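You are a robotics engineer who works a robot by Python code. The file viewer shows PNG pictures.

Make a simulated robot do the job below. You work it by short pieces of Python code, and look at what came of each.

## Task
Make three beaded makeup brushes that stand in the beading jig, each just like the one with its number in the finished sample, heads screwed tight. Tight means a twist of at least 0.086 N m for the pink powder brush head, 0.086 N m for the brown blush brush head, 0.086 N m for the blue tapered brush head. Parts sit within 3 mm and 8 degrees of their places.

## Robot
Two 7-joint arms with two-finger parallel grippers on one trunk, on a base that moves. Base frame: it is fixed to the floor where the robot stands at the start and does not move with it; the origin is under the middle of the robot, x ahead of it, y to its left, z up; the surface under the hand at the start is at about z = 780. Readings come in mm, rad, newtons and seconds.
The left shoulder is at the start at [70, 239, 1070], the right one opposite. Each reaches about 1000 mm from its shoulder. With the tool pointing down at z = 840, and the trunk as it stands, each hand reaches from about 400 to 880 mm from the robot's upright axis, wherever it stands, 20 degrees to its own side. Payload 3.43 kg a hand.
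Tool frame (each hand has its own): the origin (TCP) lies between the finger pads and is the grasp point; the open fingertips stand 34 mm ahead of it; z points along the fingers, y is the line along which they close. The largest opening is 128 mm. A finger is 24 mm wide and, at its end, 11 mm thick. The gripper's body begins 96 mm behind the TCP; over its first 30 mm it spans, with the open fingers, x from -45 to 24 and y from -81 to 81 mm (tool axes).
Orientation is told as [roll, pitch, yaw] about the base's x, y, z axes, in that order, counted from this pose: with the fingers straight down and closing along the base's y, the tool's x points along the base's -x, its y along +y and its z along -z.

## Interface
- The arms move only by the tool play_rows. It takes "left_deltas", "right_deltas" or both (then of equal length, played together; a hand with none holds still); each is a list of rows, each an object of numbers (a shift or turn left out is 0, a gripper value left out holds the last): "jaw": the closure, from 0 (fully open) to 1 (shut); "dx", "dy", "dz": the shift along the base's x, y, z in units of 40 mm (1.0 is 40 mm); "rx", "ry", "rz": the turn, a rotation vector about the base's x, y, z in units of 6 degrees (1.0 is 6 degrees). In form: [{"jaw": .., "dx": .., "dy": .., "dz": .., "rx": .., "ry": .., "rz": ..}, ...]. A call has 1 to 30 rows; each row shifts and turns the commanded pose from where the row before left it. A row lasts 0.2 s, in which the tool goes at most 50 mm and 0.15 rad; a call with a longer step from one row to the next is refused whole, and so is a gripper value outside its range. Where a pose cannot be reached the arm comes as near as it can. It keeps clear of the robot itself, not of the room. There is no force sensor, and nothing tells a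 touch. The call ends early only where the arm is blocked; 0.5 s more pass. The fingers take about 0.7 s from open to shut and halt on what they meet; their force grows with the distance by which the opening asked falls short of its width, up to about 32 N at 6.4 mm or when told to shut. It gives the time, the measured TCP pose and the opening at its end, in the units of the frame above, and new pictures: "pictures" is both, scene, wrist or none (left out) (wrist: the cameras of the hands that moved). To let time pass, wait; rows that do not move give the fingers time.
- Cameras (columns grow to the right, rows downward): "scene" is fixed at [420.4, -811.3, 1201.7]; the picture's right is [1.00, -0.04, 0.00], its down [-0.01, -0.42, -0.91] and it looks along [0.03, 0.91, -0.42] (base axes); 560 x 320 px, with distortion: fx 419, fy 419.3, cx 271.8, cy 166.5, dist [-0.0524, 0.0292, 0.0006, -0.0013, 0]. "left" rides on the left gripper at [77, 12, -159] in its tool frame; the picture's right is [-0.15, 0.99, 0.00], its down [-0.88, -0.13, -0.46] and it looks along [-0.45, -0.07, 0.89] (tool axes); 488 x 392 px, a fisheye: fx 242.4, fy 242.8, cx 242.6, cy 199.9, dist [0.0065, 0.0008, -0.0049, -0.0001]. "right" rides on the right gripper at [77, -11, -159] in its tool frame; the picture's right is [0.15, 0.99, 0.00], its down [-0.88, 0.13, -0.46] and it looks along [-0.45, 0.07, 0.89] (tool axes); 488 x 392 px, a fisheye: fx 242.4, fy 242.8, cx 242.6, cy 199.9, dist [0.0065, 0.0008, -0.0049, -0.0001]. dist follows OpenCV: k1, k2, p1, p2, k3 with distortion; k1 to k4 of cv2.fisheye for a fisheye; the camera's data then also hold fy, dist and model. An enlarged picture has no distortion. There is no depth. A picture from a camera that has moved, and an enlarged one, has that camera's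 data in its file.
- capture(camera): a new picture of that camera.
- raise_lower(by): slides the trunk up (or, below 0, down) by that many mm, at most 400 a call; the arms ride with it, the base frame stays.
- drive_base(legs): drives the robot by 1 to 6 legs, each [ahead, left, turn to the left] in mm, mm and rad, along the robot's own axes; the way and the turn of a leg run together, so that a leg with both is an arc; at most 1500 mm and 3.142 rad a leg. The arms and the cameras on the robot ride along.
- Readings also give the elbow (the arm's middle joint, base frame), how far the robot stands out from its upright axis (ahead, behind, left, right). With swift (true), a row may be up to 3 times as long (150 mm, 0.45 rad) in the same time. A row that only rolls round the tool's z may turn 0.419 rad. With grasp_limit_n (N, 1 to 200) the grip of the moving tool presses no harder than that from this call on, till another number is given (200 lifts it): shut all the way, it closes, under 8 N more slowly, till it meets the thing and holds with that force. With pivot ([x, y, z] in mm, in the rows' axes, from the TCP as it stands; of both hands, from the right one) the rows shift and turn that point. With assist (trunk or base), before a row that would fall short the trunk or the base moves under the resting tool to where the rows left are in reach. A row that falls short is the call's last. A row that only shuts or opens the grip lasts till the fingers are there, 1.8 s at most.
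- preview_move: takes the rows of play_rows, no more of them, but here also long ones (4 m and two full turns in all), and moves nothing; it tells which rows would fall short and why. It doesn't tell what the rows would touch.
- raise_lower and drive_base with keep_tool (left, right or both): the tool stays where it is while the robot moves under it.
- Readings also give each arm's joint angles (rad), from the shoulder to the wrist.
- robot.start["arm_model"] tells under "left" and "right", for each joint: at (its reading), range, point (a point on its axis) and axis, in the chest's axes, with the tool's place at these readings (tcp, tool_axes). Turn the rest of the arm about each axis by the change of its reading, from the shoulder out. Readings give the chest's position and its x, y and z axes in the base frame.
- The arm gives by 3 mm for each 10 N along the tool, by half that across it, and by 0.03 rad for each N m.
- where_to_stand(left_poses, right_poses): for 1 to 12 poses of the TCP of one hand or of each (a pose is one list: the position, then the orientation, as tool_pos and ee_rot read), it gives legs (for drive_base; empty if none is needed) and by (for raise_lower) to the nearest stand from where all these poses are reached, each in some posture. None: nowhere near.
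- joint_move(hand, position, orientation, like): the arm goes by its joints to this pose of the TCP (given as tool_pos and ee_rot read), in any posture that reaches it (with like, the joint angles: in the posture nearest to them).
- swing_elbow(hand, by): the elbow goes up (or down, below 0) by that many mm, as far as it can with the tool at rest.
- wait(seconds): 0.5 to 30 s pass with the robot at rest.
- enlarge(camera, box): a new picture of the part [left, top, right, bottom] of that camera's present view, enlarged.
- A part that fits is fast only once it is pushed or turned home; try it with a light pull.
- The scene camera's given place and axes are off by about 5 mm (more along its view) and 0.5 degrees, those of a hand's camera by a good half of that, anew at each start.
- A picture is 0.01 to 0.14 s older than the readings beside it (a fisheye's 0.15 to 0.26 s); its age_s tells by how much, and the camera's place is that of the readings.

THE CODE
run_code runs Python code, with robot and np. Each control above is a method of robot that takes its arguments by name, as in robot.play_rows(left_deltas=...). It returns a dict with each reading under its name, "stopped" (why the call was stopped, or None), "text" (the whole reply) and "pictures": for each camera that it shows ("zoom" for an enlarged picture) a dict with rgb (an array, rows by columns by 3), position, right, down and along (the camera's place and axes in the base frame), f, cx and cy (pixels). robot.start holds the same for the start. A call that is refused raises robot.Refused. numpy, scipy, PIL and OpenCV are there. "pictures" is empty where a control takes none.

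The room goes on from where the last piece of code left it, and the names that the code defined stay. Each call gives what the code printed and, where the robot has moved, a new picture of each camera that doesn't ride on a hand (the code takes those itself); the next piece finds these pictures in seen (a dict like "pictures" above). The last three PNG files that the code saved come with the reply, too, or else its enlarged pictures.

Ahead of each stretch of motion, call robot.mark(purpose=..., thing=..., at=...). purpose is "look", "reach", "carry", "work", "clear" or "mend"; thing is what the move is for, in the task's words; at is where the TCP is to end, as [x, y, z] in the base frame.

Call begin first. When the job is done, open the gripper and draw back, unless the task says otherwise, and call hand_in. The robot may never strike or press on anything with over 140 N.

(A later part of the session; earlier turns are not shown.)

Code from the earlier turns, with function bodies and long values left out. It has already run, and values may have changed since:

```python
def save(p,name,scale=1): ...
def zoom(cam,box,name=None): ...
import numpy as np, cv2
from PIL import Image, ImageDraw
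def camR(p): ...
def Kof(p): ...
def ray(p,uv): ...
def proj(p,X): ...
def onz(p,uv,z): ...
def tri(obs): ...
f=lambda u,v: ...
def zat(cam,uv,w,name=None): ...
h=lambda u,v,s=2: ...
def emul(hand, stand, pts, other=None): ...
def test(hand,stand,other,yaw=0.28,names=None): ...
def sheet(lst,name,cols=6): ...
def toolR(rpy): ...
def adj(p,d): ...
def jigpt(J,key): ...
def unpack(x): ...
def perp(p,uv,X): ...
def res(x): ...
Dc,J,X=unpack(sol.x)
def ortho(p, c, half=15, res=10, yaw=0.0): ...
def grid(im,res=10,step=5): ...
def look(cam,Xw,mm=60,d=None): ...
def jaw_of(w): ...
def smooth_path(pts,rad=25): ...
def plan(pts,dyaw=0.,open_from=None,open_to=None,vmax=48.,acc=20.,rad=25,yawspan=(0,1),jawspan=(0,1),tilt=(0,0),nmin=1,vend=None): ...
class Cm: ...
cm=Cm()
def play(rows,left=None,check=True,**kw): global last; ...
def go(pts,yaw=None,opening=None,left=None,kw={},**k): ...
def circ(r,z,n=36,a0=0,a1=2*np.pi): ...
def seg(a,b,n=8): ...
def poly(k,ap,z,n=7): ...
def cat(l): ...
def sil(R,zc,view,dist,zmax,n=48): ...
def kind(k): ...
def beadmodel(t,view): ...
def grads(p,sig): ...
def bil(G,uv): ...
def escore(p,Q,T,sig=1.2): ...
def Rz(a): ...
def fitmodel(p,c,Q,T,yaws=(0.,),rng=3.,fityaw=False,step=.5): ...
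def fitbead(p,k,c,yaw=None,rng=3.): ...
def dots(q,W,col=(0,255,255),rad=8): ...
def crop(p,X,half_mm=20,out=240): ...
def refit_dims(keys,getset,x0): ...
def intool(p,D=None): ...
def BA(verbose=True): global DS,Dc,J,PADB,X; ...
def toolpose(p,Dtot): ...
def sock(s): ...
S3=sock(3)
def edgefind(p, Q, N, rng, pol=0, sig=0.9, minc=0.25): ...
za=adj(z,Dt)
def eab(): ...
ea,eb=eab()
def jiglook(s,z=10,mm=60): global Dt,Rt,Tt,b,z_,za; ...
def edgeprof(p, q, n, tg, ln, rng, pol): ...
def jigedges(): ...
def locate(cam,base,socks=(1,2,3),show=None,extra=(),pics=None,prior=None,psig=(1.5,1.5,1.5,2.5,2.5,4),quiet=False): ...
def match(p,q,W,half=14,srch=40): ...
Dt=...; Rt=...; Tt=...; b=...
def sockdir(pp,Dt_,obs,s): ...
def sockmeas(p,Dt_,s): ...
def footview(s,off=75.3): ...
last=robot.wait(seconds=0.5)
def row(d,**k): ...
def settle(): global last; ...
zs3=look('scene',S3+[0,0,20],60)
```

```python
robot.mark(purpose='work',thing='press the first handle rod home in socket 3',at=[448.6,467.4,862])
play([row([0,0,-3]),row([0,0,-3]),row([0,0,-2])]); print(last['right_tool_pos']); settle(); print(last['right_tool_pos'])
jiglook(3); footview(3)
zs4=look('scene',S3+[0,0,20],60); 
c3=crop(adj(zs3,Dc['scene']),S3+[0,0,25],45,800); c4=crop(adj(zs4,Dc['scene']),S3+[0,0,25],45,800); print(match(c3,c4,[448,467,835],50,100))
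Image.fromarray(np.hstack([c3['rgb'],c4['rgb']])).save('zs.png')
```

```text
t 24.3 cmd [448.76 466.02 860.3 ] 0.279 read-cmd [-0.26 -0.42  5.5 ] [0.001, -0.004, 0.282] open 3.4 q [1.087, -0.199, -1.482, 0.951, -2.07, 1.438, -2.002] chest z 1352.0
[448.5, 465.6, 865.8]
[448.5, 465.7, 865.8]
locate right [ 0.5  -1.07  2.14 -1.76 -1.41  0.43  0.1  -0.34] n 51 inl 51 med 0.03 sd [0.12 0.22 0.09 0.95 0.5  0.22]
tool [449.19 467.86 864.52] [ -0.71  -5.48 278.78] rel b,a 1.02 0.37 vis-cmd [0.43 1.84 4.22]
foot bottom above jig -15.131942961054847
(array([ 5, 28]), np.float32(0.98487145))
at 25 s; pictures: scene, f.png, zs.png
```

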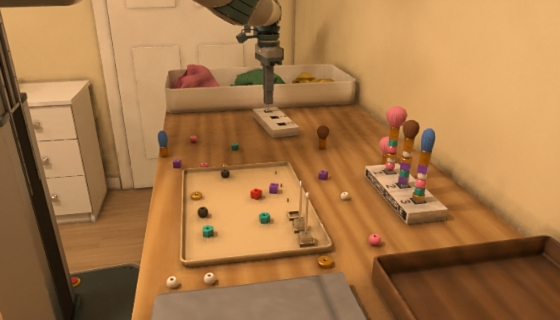

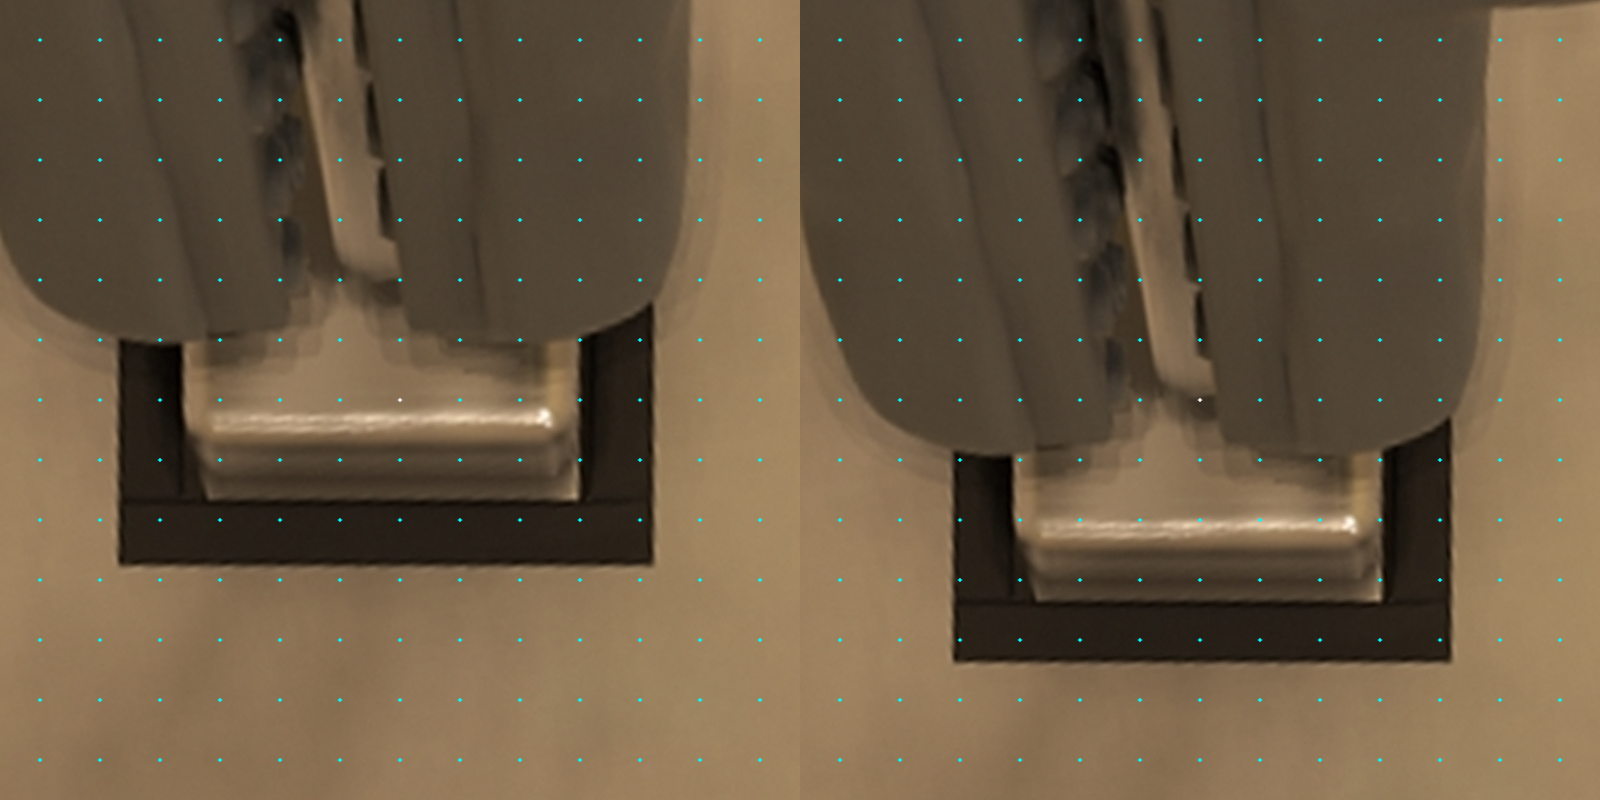

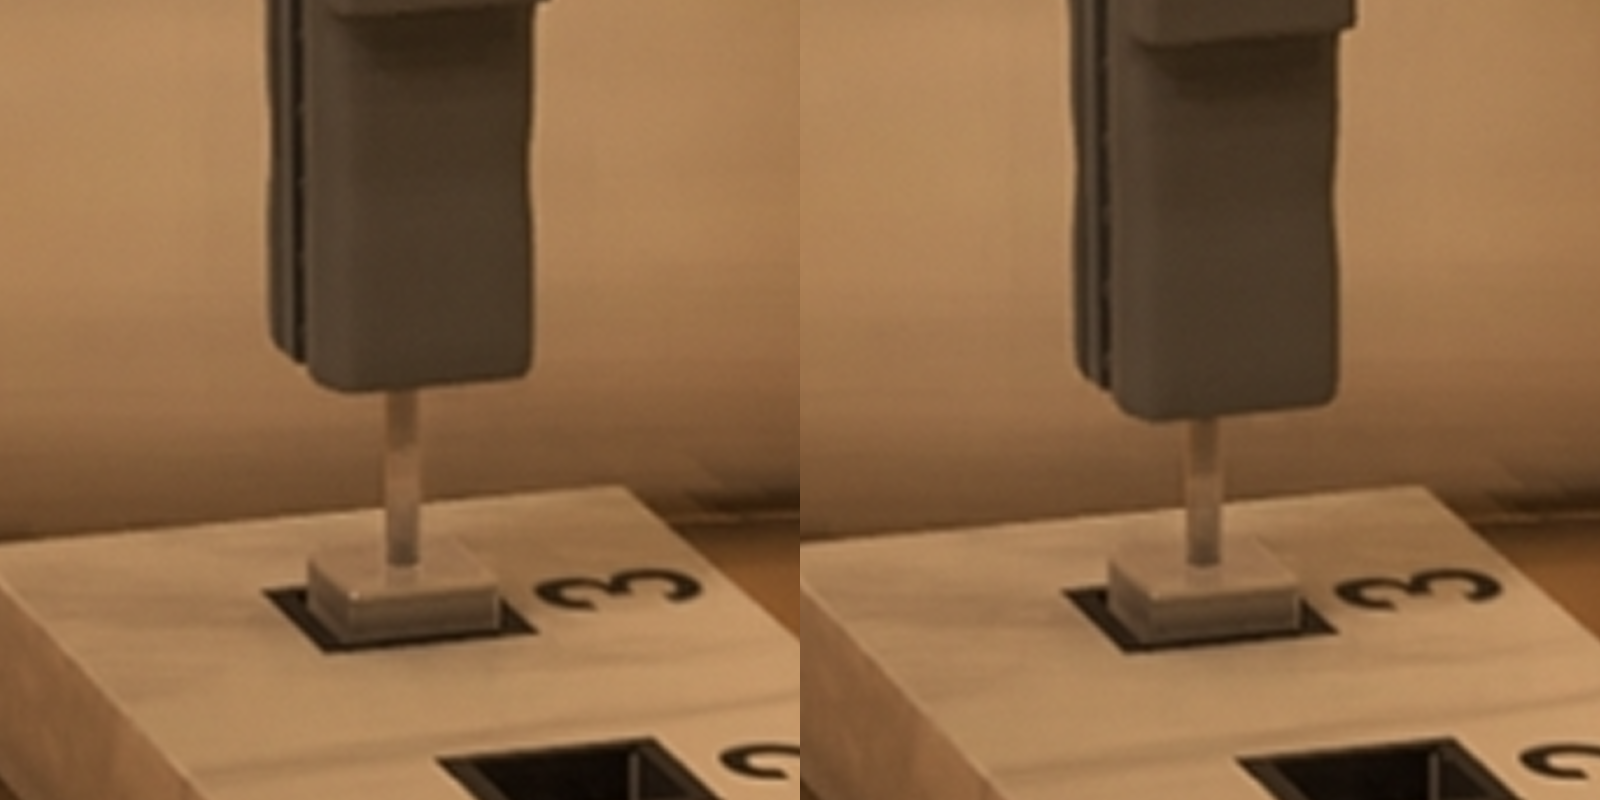

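```python
robot.mark(purpose='clear',thing='first handle rod',at=[448.6,467.4,868])
play([row([0,0,5]),row([0,0,0],jaw=jaw_of(24))])
R2=np.array([488.1,-174.5,859])
robot.mark(purpose='reach',thing='second handle rod',at=list(R2))
go([[cm.p[0],cm.p[1],955],[R2[0],R2[1],955],R2],yaw=0.146,rad=[28,36],yawspan=(.2,.8)); settle()
def rodlook(c):
    global b,z_,Tt,Rt,Dt,za
    b=robot.capture(camera='right')['pictures']['right']; z_=look('right',c,60,b)
    Tt,Rt=toolpose(b,Dc['right']); print('tool by reading',Tt)
    d=Tt[2]-c[2]
    im=grid(ortho(intool(z_),[0,0,d-.7],20,20),20,3)[::-1]; print('plane',d)
    Image.fromarray(np.hstack([im,cv2.resize(z_['rgb'],(800,800))])).save('f.png')
rodlook(np.array([488.1,-174.5,801.2]))
```

```text
t 25.7 cmd [448.76 466.02 865.3 ] 0.279 read-cmd [-0.86  0.38  0.  ] [0.0, -0.004, 0.282] open 24.5 q [1.087, -0.194, -1.484, 0.963, -2.068, 1.442, -1.995] chest z 1351.7
t 30.6 cmd [ 488.1 -174.5  859. ] 0.146 read-cmd [ 0.2  1.6 -1.2] [0.001, -0.002, 0.151] open 24.5 q [0.826, 1.203, -1.342, 1.834, -1.962, 1.187, -2.356] chest z 1351.3
tool by reading [ 488.33 -175.07  859.19]
plane 57.98941612998806
at 31 s; pictures: scene, f.png
```

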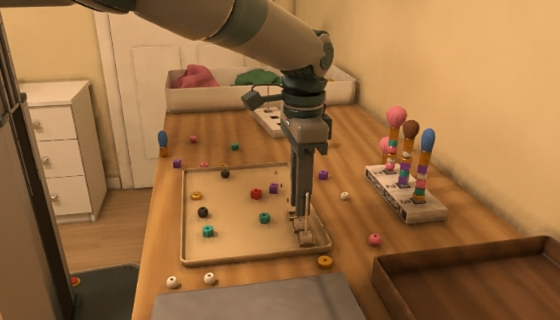

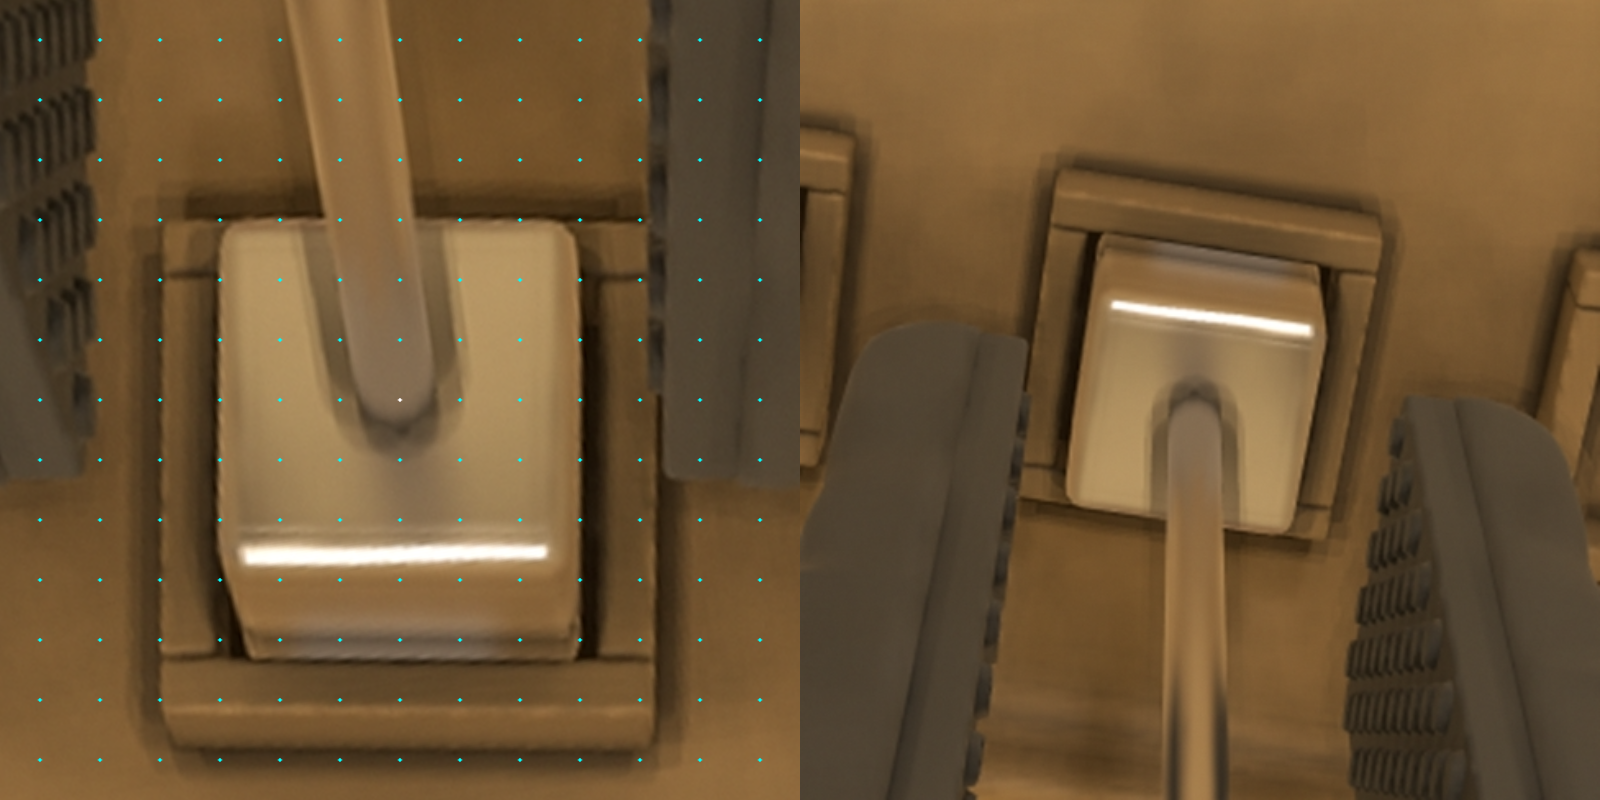

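```python
OFFJ=np.array([-.5,1.35,-1.1])
def rod_carry(s,name):
    play([{'jaw':1.0}]); assert 1<last['right_opening']<6
    T=sock(s)-OFFJ
    robot.mark(purpose='carry',thing=name+' handle rod into socket %d of the beading jig'%s,at=[T[0],T[1],867])
    go([[cm.p[0],cm.p[1],912],[T[0],T[1],912],[T[0],T[1],886]],yaw=J[3],rad=[35,60],yawspan=(.15,.85)); settle()
    jiglook(s); footview(s,75.5)
rod_carry(2,'second')
```

```text
t 33.1 cmd [ 488.1 -174.5  859. ] 0.146 read-cmd [0.4 0.4 0. ] [-0.001, -0.002, 0.151] open 3.3 q [0.826, 1.201, -1.34, 1.836, -1.965, 1.189, -2.353] chest z 1351.3
t 37.5 cmd [466.69 403.39 886.  ] 0.279 read-cmd [ 0.21 -2.19 -1.1 ] [0.003, -0.007, 0.285] open 3.3 q [1.087, -0.01, -1.443, 1.222, -2.077, 1.515, -1.953] chest z 1351.3
locate right [ 0.07 -0.58  2.71 -2.46  0.14  1.5   0.1  -0.33] n 51 inl 51 med 0.009 sd [0.15 0.25 0.07 1.01 0.53 0.18]
tool [466.83 402.69 884.62] [  4.28  -8.16 283.56] rel b,a 0.05 -2.14 vis-cmd [ 0.14 -0.69 -1.38]
foot bottom above jig 4.763119964311954
at 38 s; pictures: scene, f.png
```

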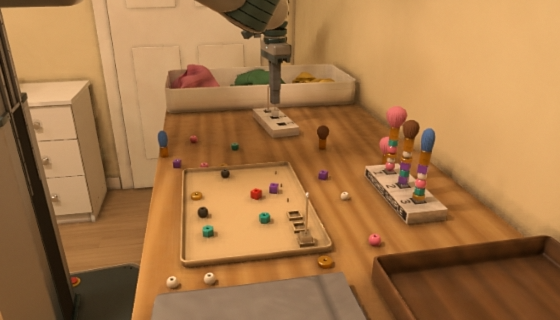

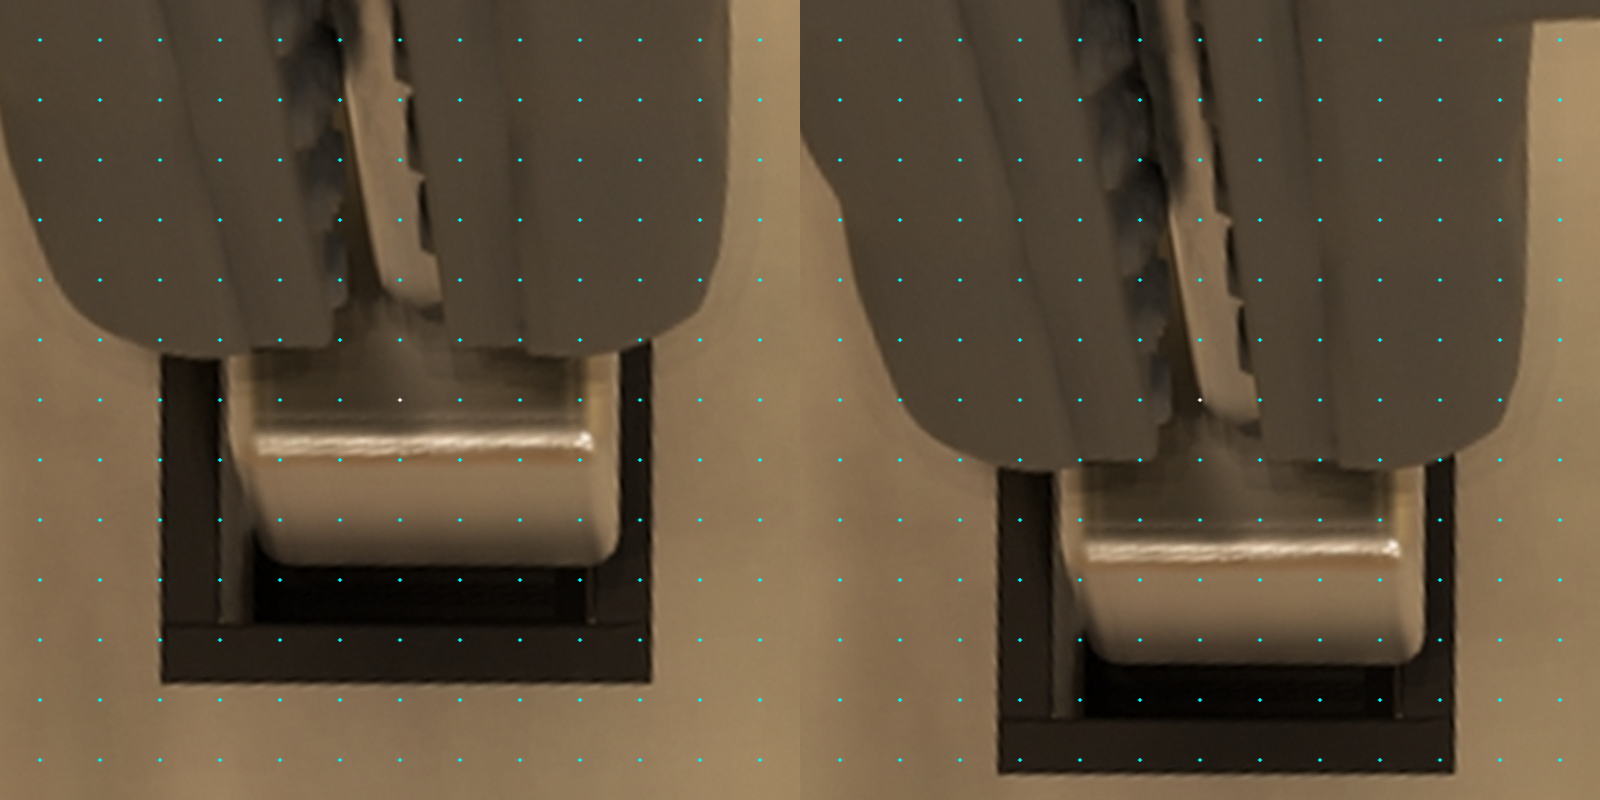

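```python
play([row(1.3*ea-.6*eb+[0,0,-1.0]),row([0,0,-1.5])]); settle(); jiglook(2); footview(2,75.5)
```

```text
t 38.9 cmd [465.76 404.47 883.5 ] 0.279 read-cmd [-0.16 -0.97 -0.3 ] [0.004, -0.005, 0.284] open 3.3 q [1.086, -0.017, -1.445, 1.213, -2.079, 1.51, -1.955] chest z 1351.3
locate right [ 0.33 -1.19  1.64 -0.75 -1.25 -2.13  0.12 -0.28] n 51 inl 51 med 0.008 sd [0.15 0.25 0.07 1.   0.54 0.18]
tool [465.84 404.63 882.19] [  5.08  -8.08 283.62] rel b,a -0.37 -0.0 vis-cmd [ 0.08  0.16 -1.31]
foot bottom above jig 2.3343190283397917
at 39 s; pictures: scene, f.png
```

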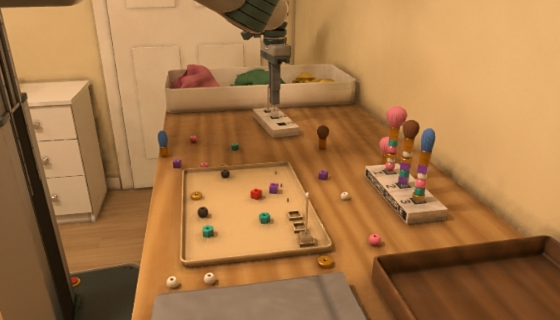

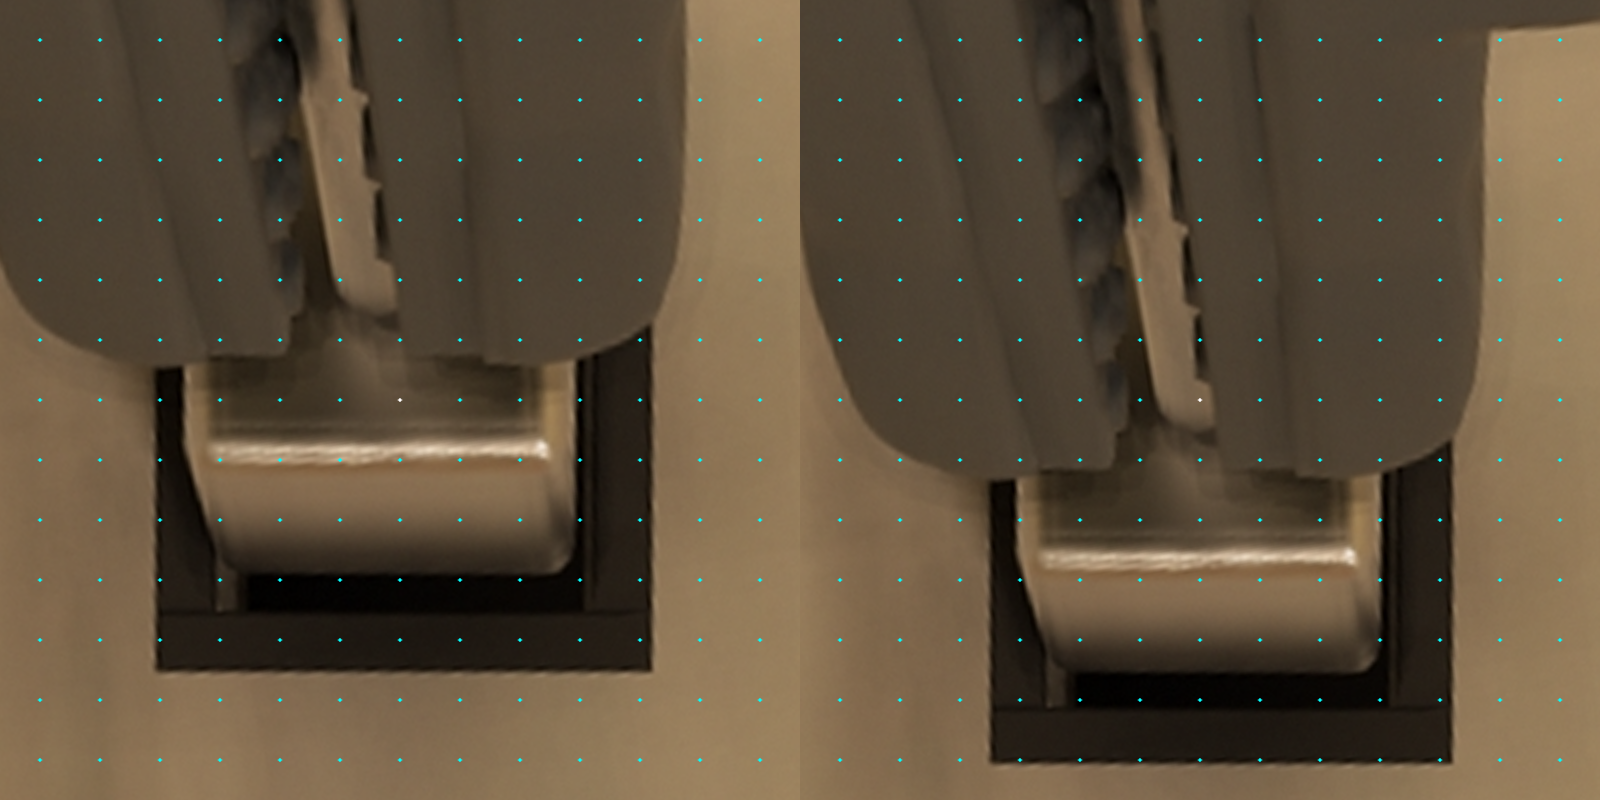

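```python
play([row(-.2*eb+[0,0,-2]),row([0,0,-4]),row([0,0,-5]),row([0,0,-4]),row([0,0,-2])]); settle(); jiglook(2); footview(2,75.5)
save(look('scene',sock(2)+[0,0,30],60),'zs.png',2)
```

```text
t 40.6 cmd [465.57 404.42 866.5 ] 0.279 read-cmd [ 0.43 -1.32  2.8 ] [0.0, -0.003, 0.284] open 3.3 q [1.072, -0.026, -1.457, 1.18, -2.086, 1.487, -1.969] chest z 1351.4
locate right [ 1.87 -1.23  2.   -1.53 -0.6  -1.82  0.11 -0.32] n 50 inl 50 med 0.014 sd [0.14 0.21 0.06 0.89 0.54 0.17]
tool [465.74 404.45 867.63] [  0.23  -4.77 283.07] rel b,a -0.52 -0.15 vis-cmd [0.17 0.03 1.13]
foot bottom above jig -12.22133142884968
at 41 s; pictures: scene, f.png, zs.png
```

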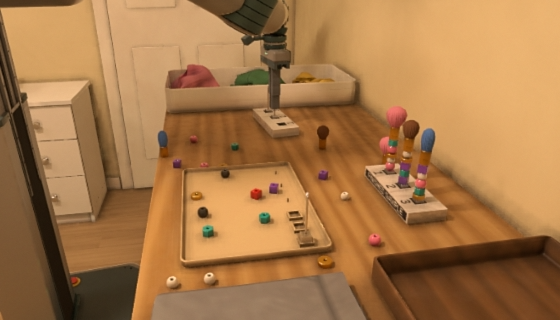

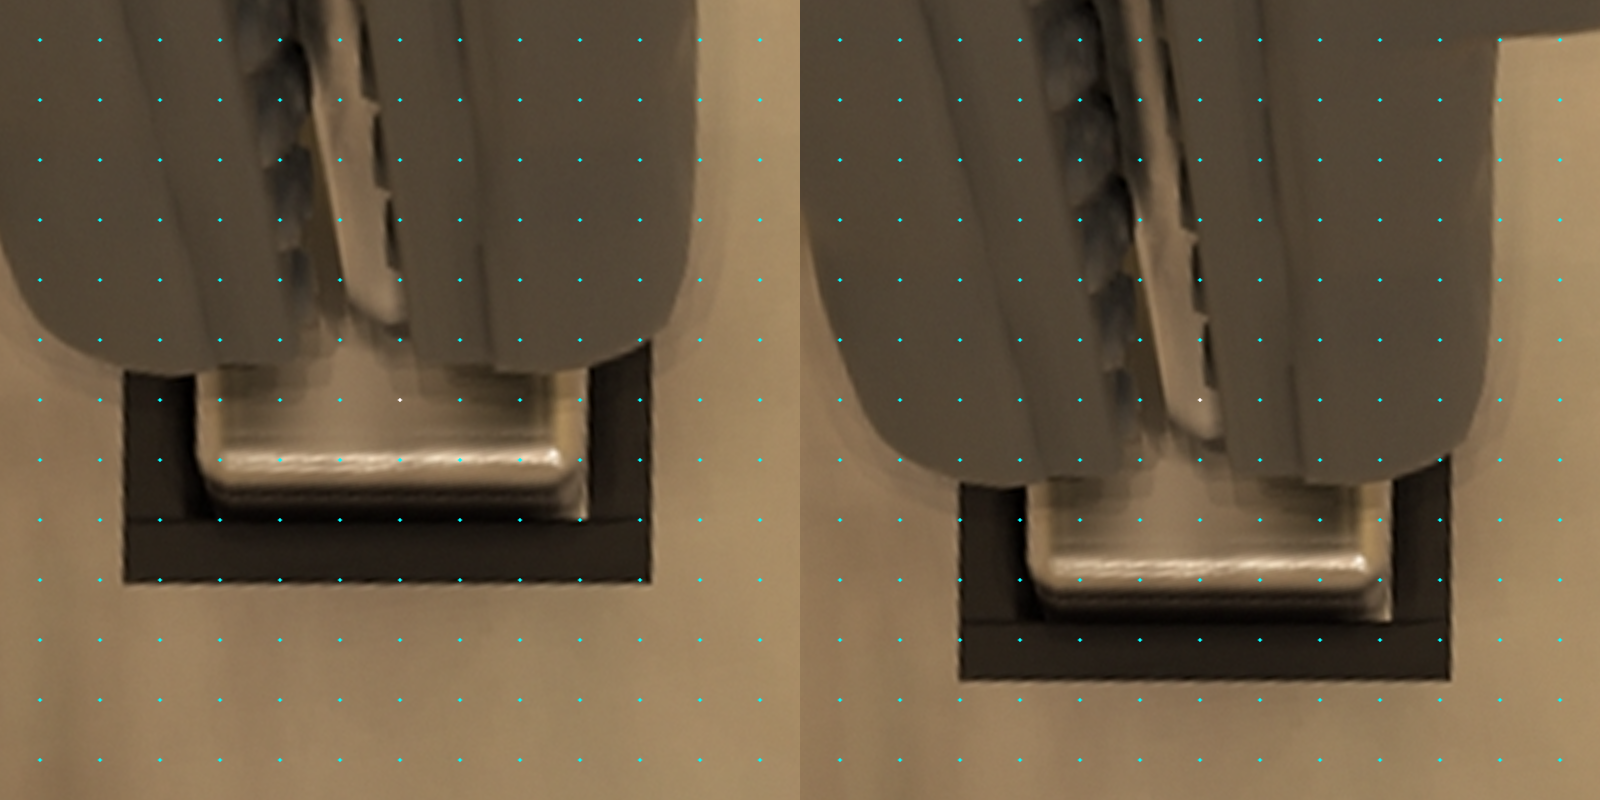

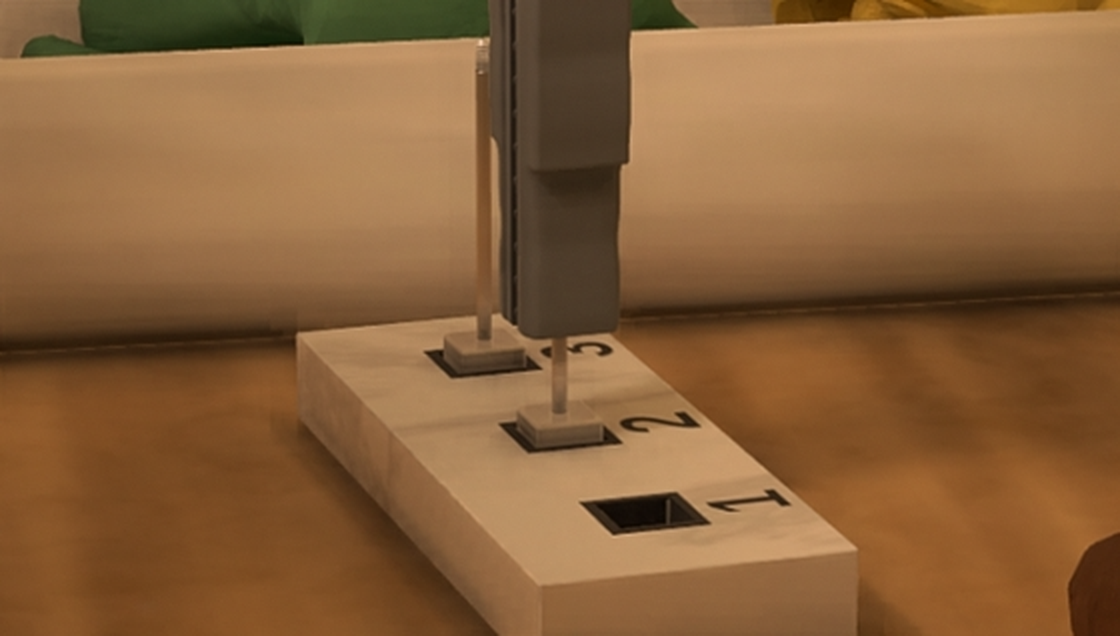

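```python
TIPV={1:[],2:[],3:[]}
TIPV[3].append(adj(look('right',sock(3)+[0,0,84],30,b),Dt))
robot.mark(purpose='clear',thing='second handle rod',at=[465.6,404.4,869])
play([row([0,0,2.4]),row([0,0,0],jaw=jaw_of(24))])
R3=np.array([494.2,-216.1,859])
robot.mark(purpose='reach',thing='third handle rod',at=list(R3))
go([[cm.p[0],cm.p[1],955],[R3[0],R3[1],955],R3],yaw=0.143,rad=[28,36],yawspan=(.2,.8),tilt=(-.001,.003)); settle()
rodlook(np.array([494.2,-216.1,801.2]))
```

```text
t 41.9 cmd [465.57 404.42 868.9 ] 0.279 read-cmd [ 0.13 -0.92  0.2 ] [0.0, -0.001, 0.284] open 24.3 q [1.072, -0.026, -1.457, 1.18, -2.084, 1.487, -1.969] chest z 1352.3
t 46.9 cmd [ 494.2 -216.1  859. ] 0.143 read-cmd [-0.2  1.5  0.4] [0.002, 0.0, 0.144] open 24.3 q [0.801, 1.251, -1.311, 1.778, -1.913, 1.155, -2.461] chest z 1349.3
tool by reading [ 494.44 -214.83  859.47]
plane 58.26766665063167
at 47 s; pictures: scene, f.png
```

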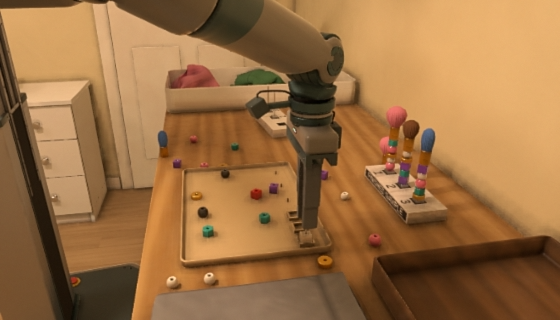

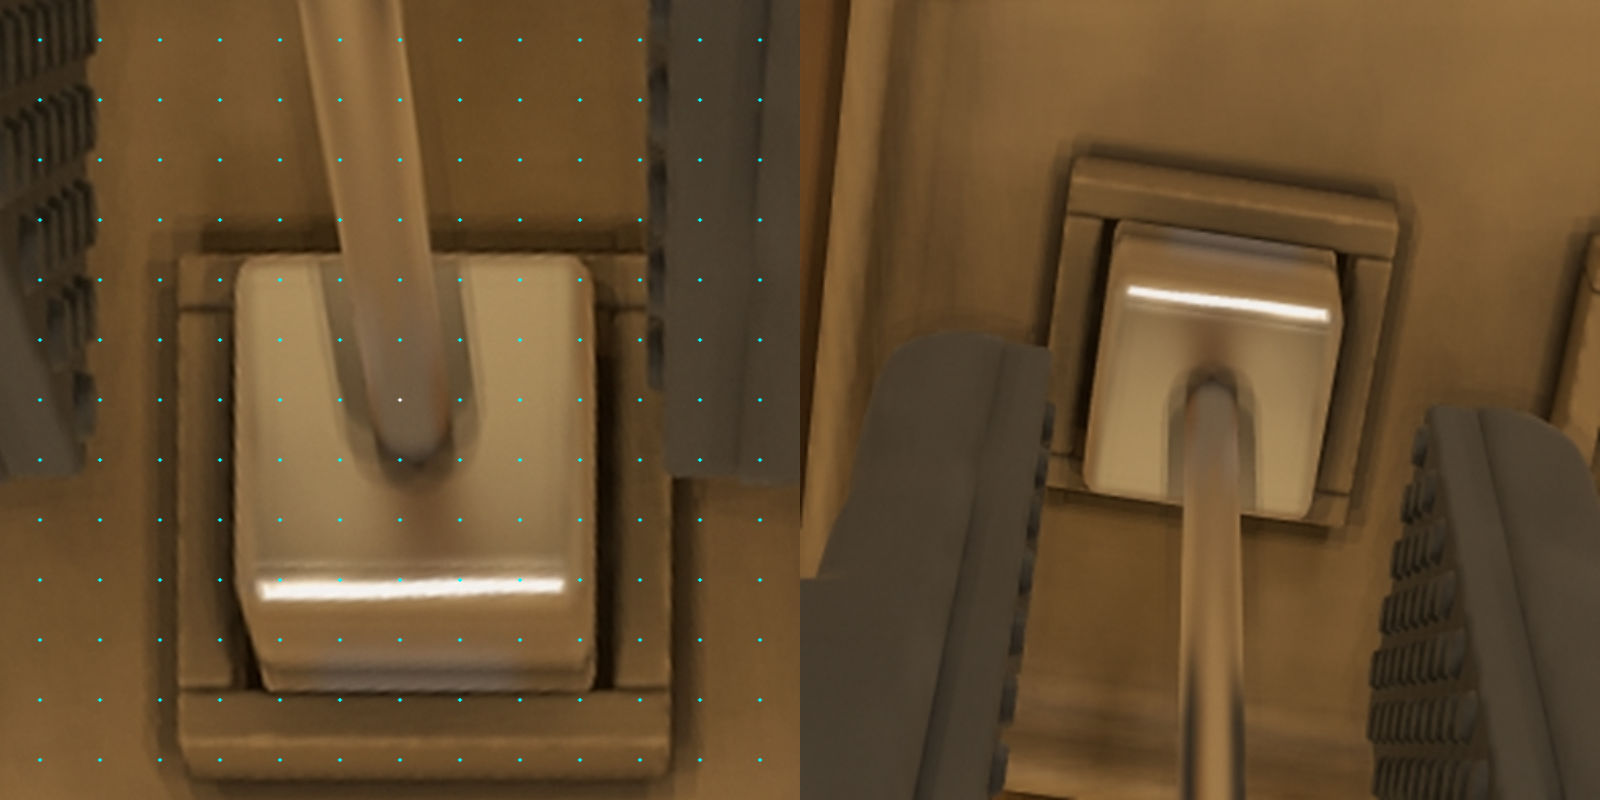

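```python
def yawvec(y): return np.array([np.cos(y),np.sin(y),0]),np.array([-np.sin(y),np.cos(y),0])
ex,ey=yawvec(cm.yaw)
OFFJ=np.array([0.1,0.0,-1.3])
play([row(-1.5*ex-.5*ey),{'jaw':1.0}]); assert 1<last['right_opening']<6
T=sock(1)-OFFJ
robot.mark(purpose='carry',thing='third handle rod into socket 1 of the beading jig',at=[T[0],T[1],867])
go([[cm.p[0],cm.p[1],912],[T[0],T[1],912],[T[0],T[1],886]],yaw=J[3]-.003,rad=[35,60],yawspan=(.15,.85)); settle()
jiglook(1); footview(1,75.8)
for s in (2,3): TIPV[s].append(adj(look('right',sock(s)+[0,0,84],30,b),Dt))
```

```text
t 48.8 cmd [ 492.79 -216.81  859.  ] 0.143 read-cmd [-0.29  0.91  1.5 ] [0.006, 0.004, 0.145] open 3.3 q [0.801, 1.255, -1.311, 1.782, -1.909, 1.157, -2.461] chest z 1349.3
t 53.2 cmd [483.98 342.24 886.  ] 0.276 read-cmd [0.82 0.96 0.  ] [0.005, -0.001, 0.28] open 3.2 q [1.08, 0.129, -1.426, 1.36, -2.065, 1.531, -1.958] chest z 1349.0
locate right [-0.21 -1.93  1.98 -2.97  3.2   3.29  0.11 -0.31] n 50 inl 49 med 0.025 sd [0.13 0.25 0.11 0.97 0.51 0.23]
tool [484.89 342.89 885.22] [  7.43  -3.58 278.16] rel b,a 0.96 0.4 vis-cmd [ 0.92  0.65 -0.78]
foot bottom above jig 5.0721703273707135
at 54 s; pictures: scene, f.png
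```

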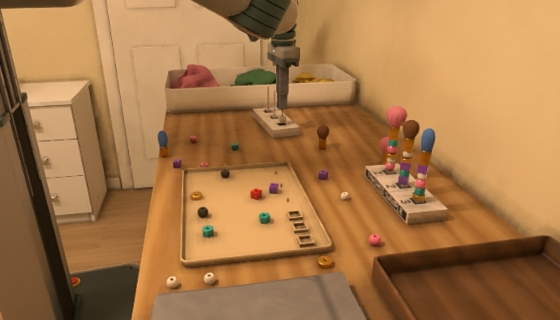

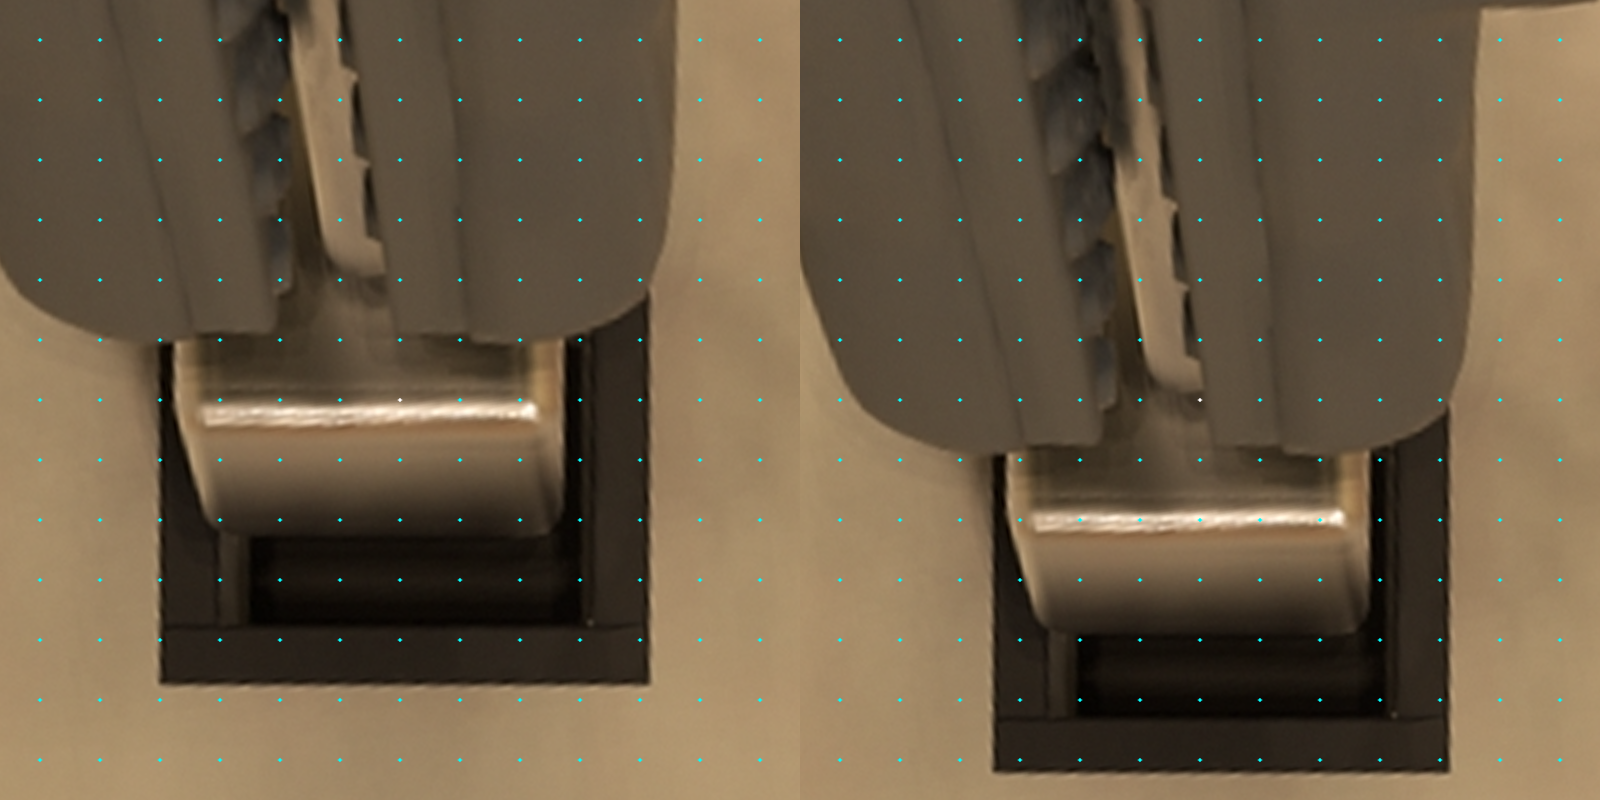

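```python
play([row(-.4*ea-2.1*eb+[0,0,-.8]),row([0,0,-1.4])]); settle(); jiglook(1); footview(1,76.2)
```

```text
t 54.5 cmd [482.07 341.28 883.8 ] 0.276 read-cmd [-0.67 -0.88  1.3 ] [0.005, -0.001, 0.28] open 3.2 q [1.077, 0.133, -1.429, 1.368, -2.066, 1.531, -1.953] chest z 1349.0
locate right [ 0.56 -0.61  2.05 -2.74  0.84 -0.17  0.1  -0.34] n 49 inl 48 med 0.029 sd [0.13 0.25 0.11 0.99 0.52 0.23]
tool [482.6  341.83 882.99] [  5.75  -2.78 278.52] rel b,a -1.54 0.01 vis-cmd [ 0.53  0.55 -0.81]
foot bottom above jig 2.4382743560956897
at 55 s; pictures: scene, f.png
```

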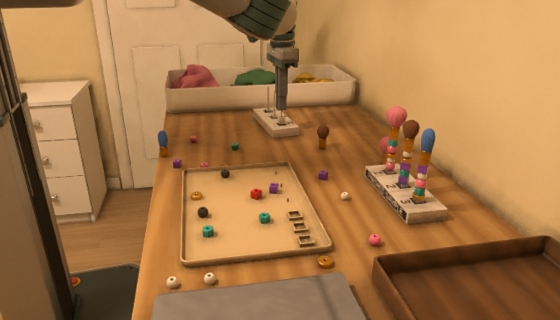

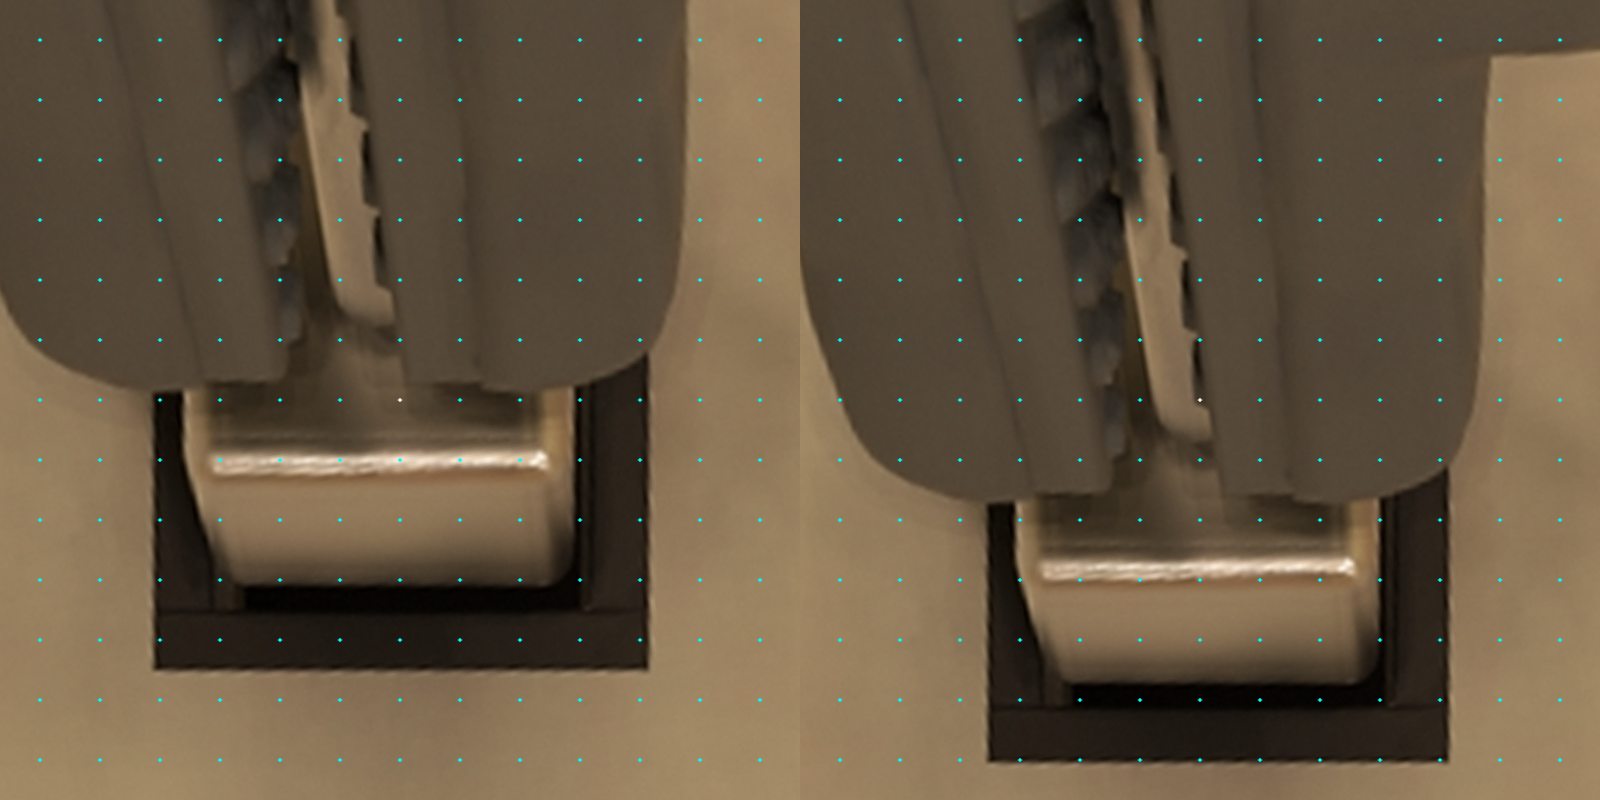

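```python
play([row(.35*eb+[0,0,-2]),row([0,0,-4]),row([0,0,-5]),row([0,0,-4]),row([0,0,-2])]); settle(); jiglook(1); footview(1,76.2)
save(look('scene',sock(2)+[0,0,30],60),'zs.png',2)
for s in (2,3): TIPV[s].append(adj(look('right',sock(s)+[0,0,84],30,b),Dt))
bl=robot.capture(camera='left')['pictures']['left']; save(bl,'l.png',2)
```

```text
t 56.3 cmd [482.41 341.38 866.8 ] 0.276 read-cmd [0.29 1.02 2.4 ] [0.005, -0.001, 0.278] open 3.2 q [1.051, 0.124, -1.424, 1.335, -2.094, 1.513, -1.974] chest z 1350.2
locate right [-0.04 -1.11  2.8  -2.01  1.41  0.21  0.1  -0.38] n 49 inl 47 med 0.023 sd [0.12 0.23 0.11 0.98 0.49 0.21]
tool [483.04 342.02 867.99] [  7.5   -5.11 278.45] rel b,a -1.06 0.07 vis-cmd [0.64 0.64 1.19]
foot bottom above jig -12.562372355811931
at 57 s; pictures: scene, f.png, zs.png, l.png
```

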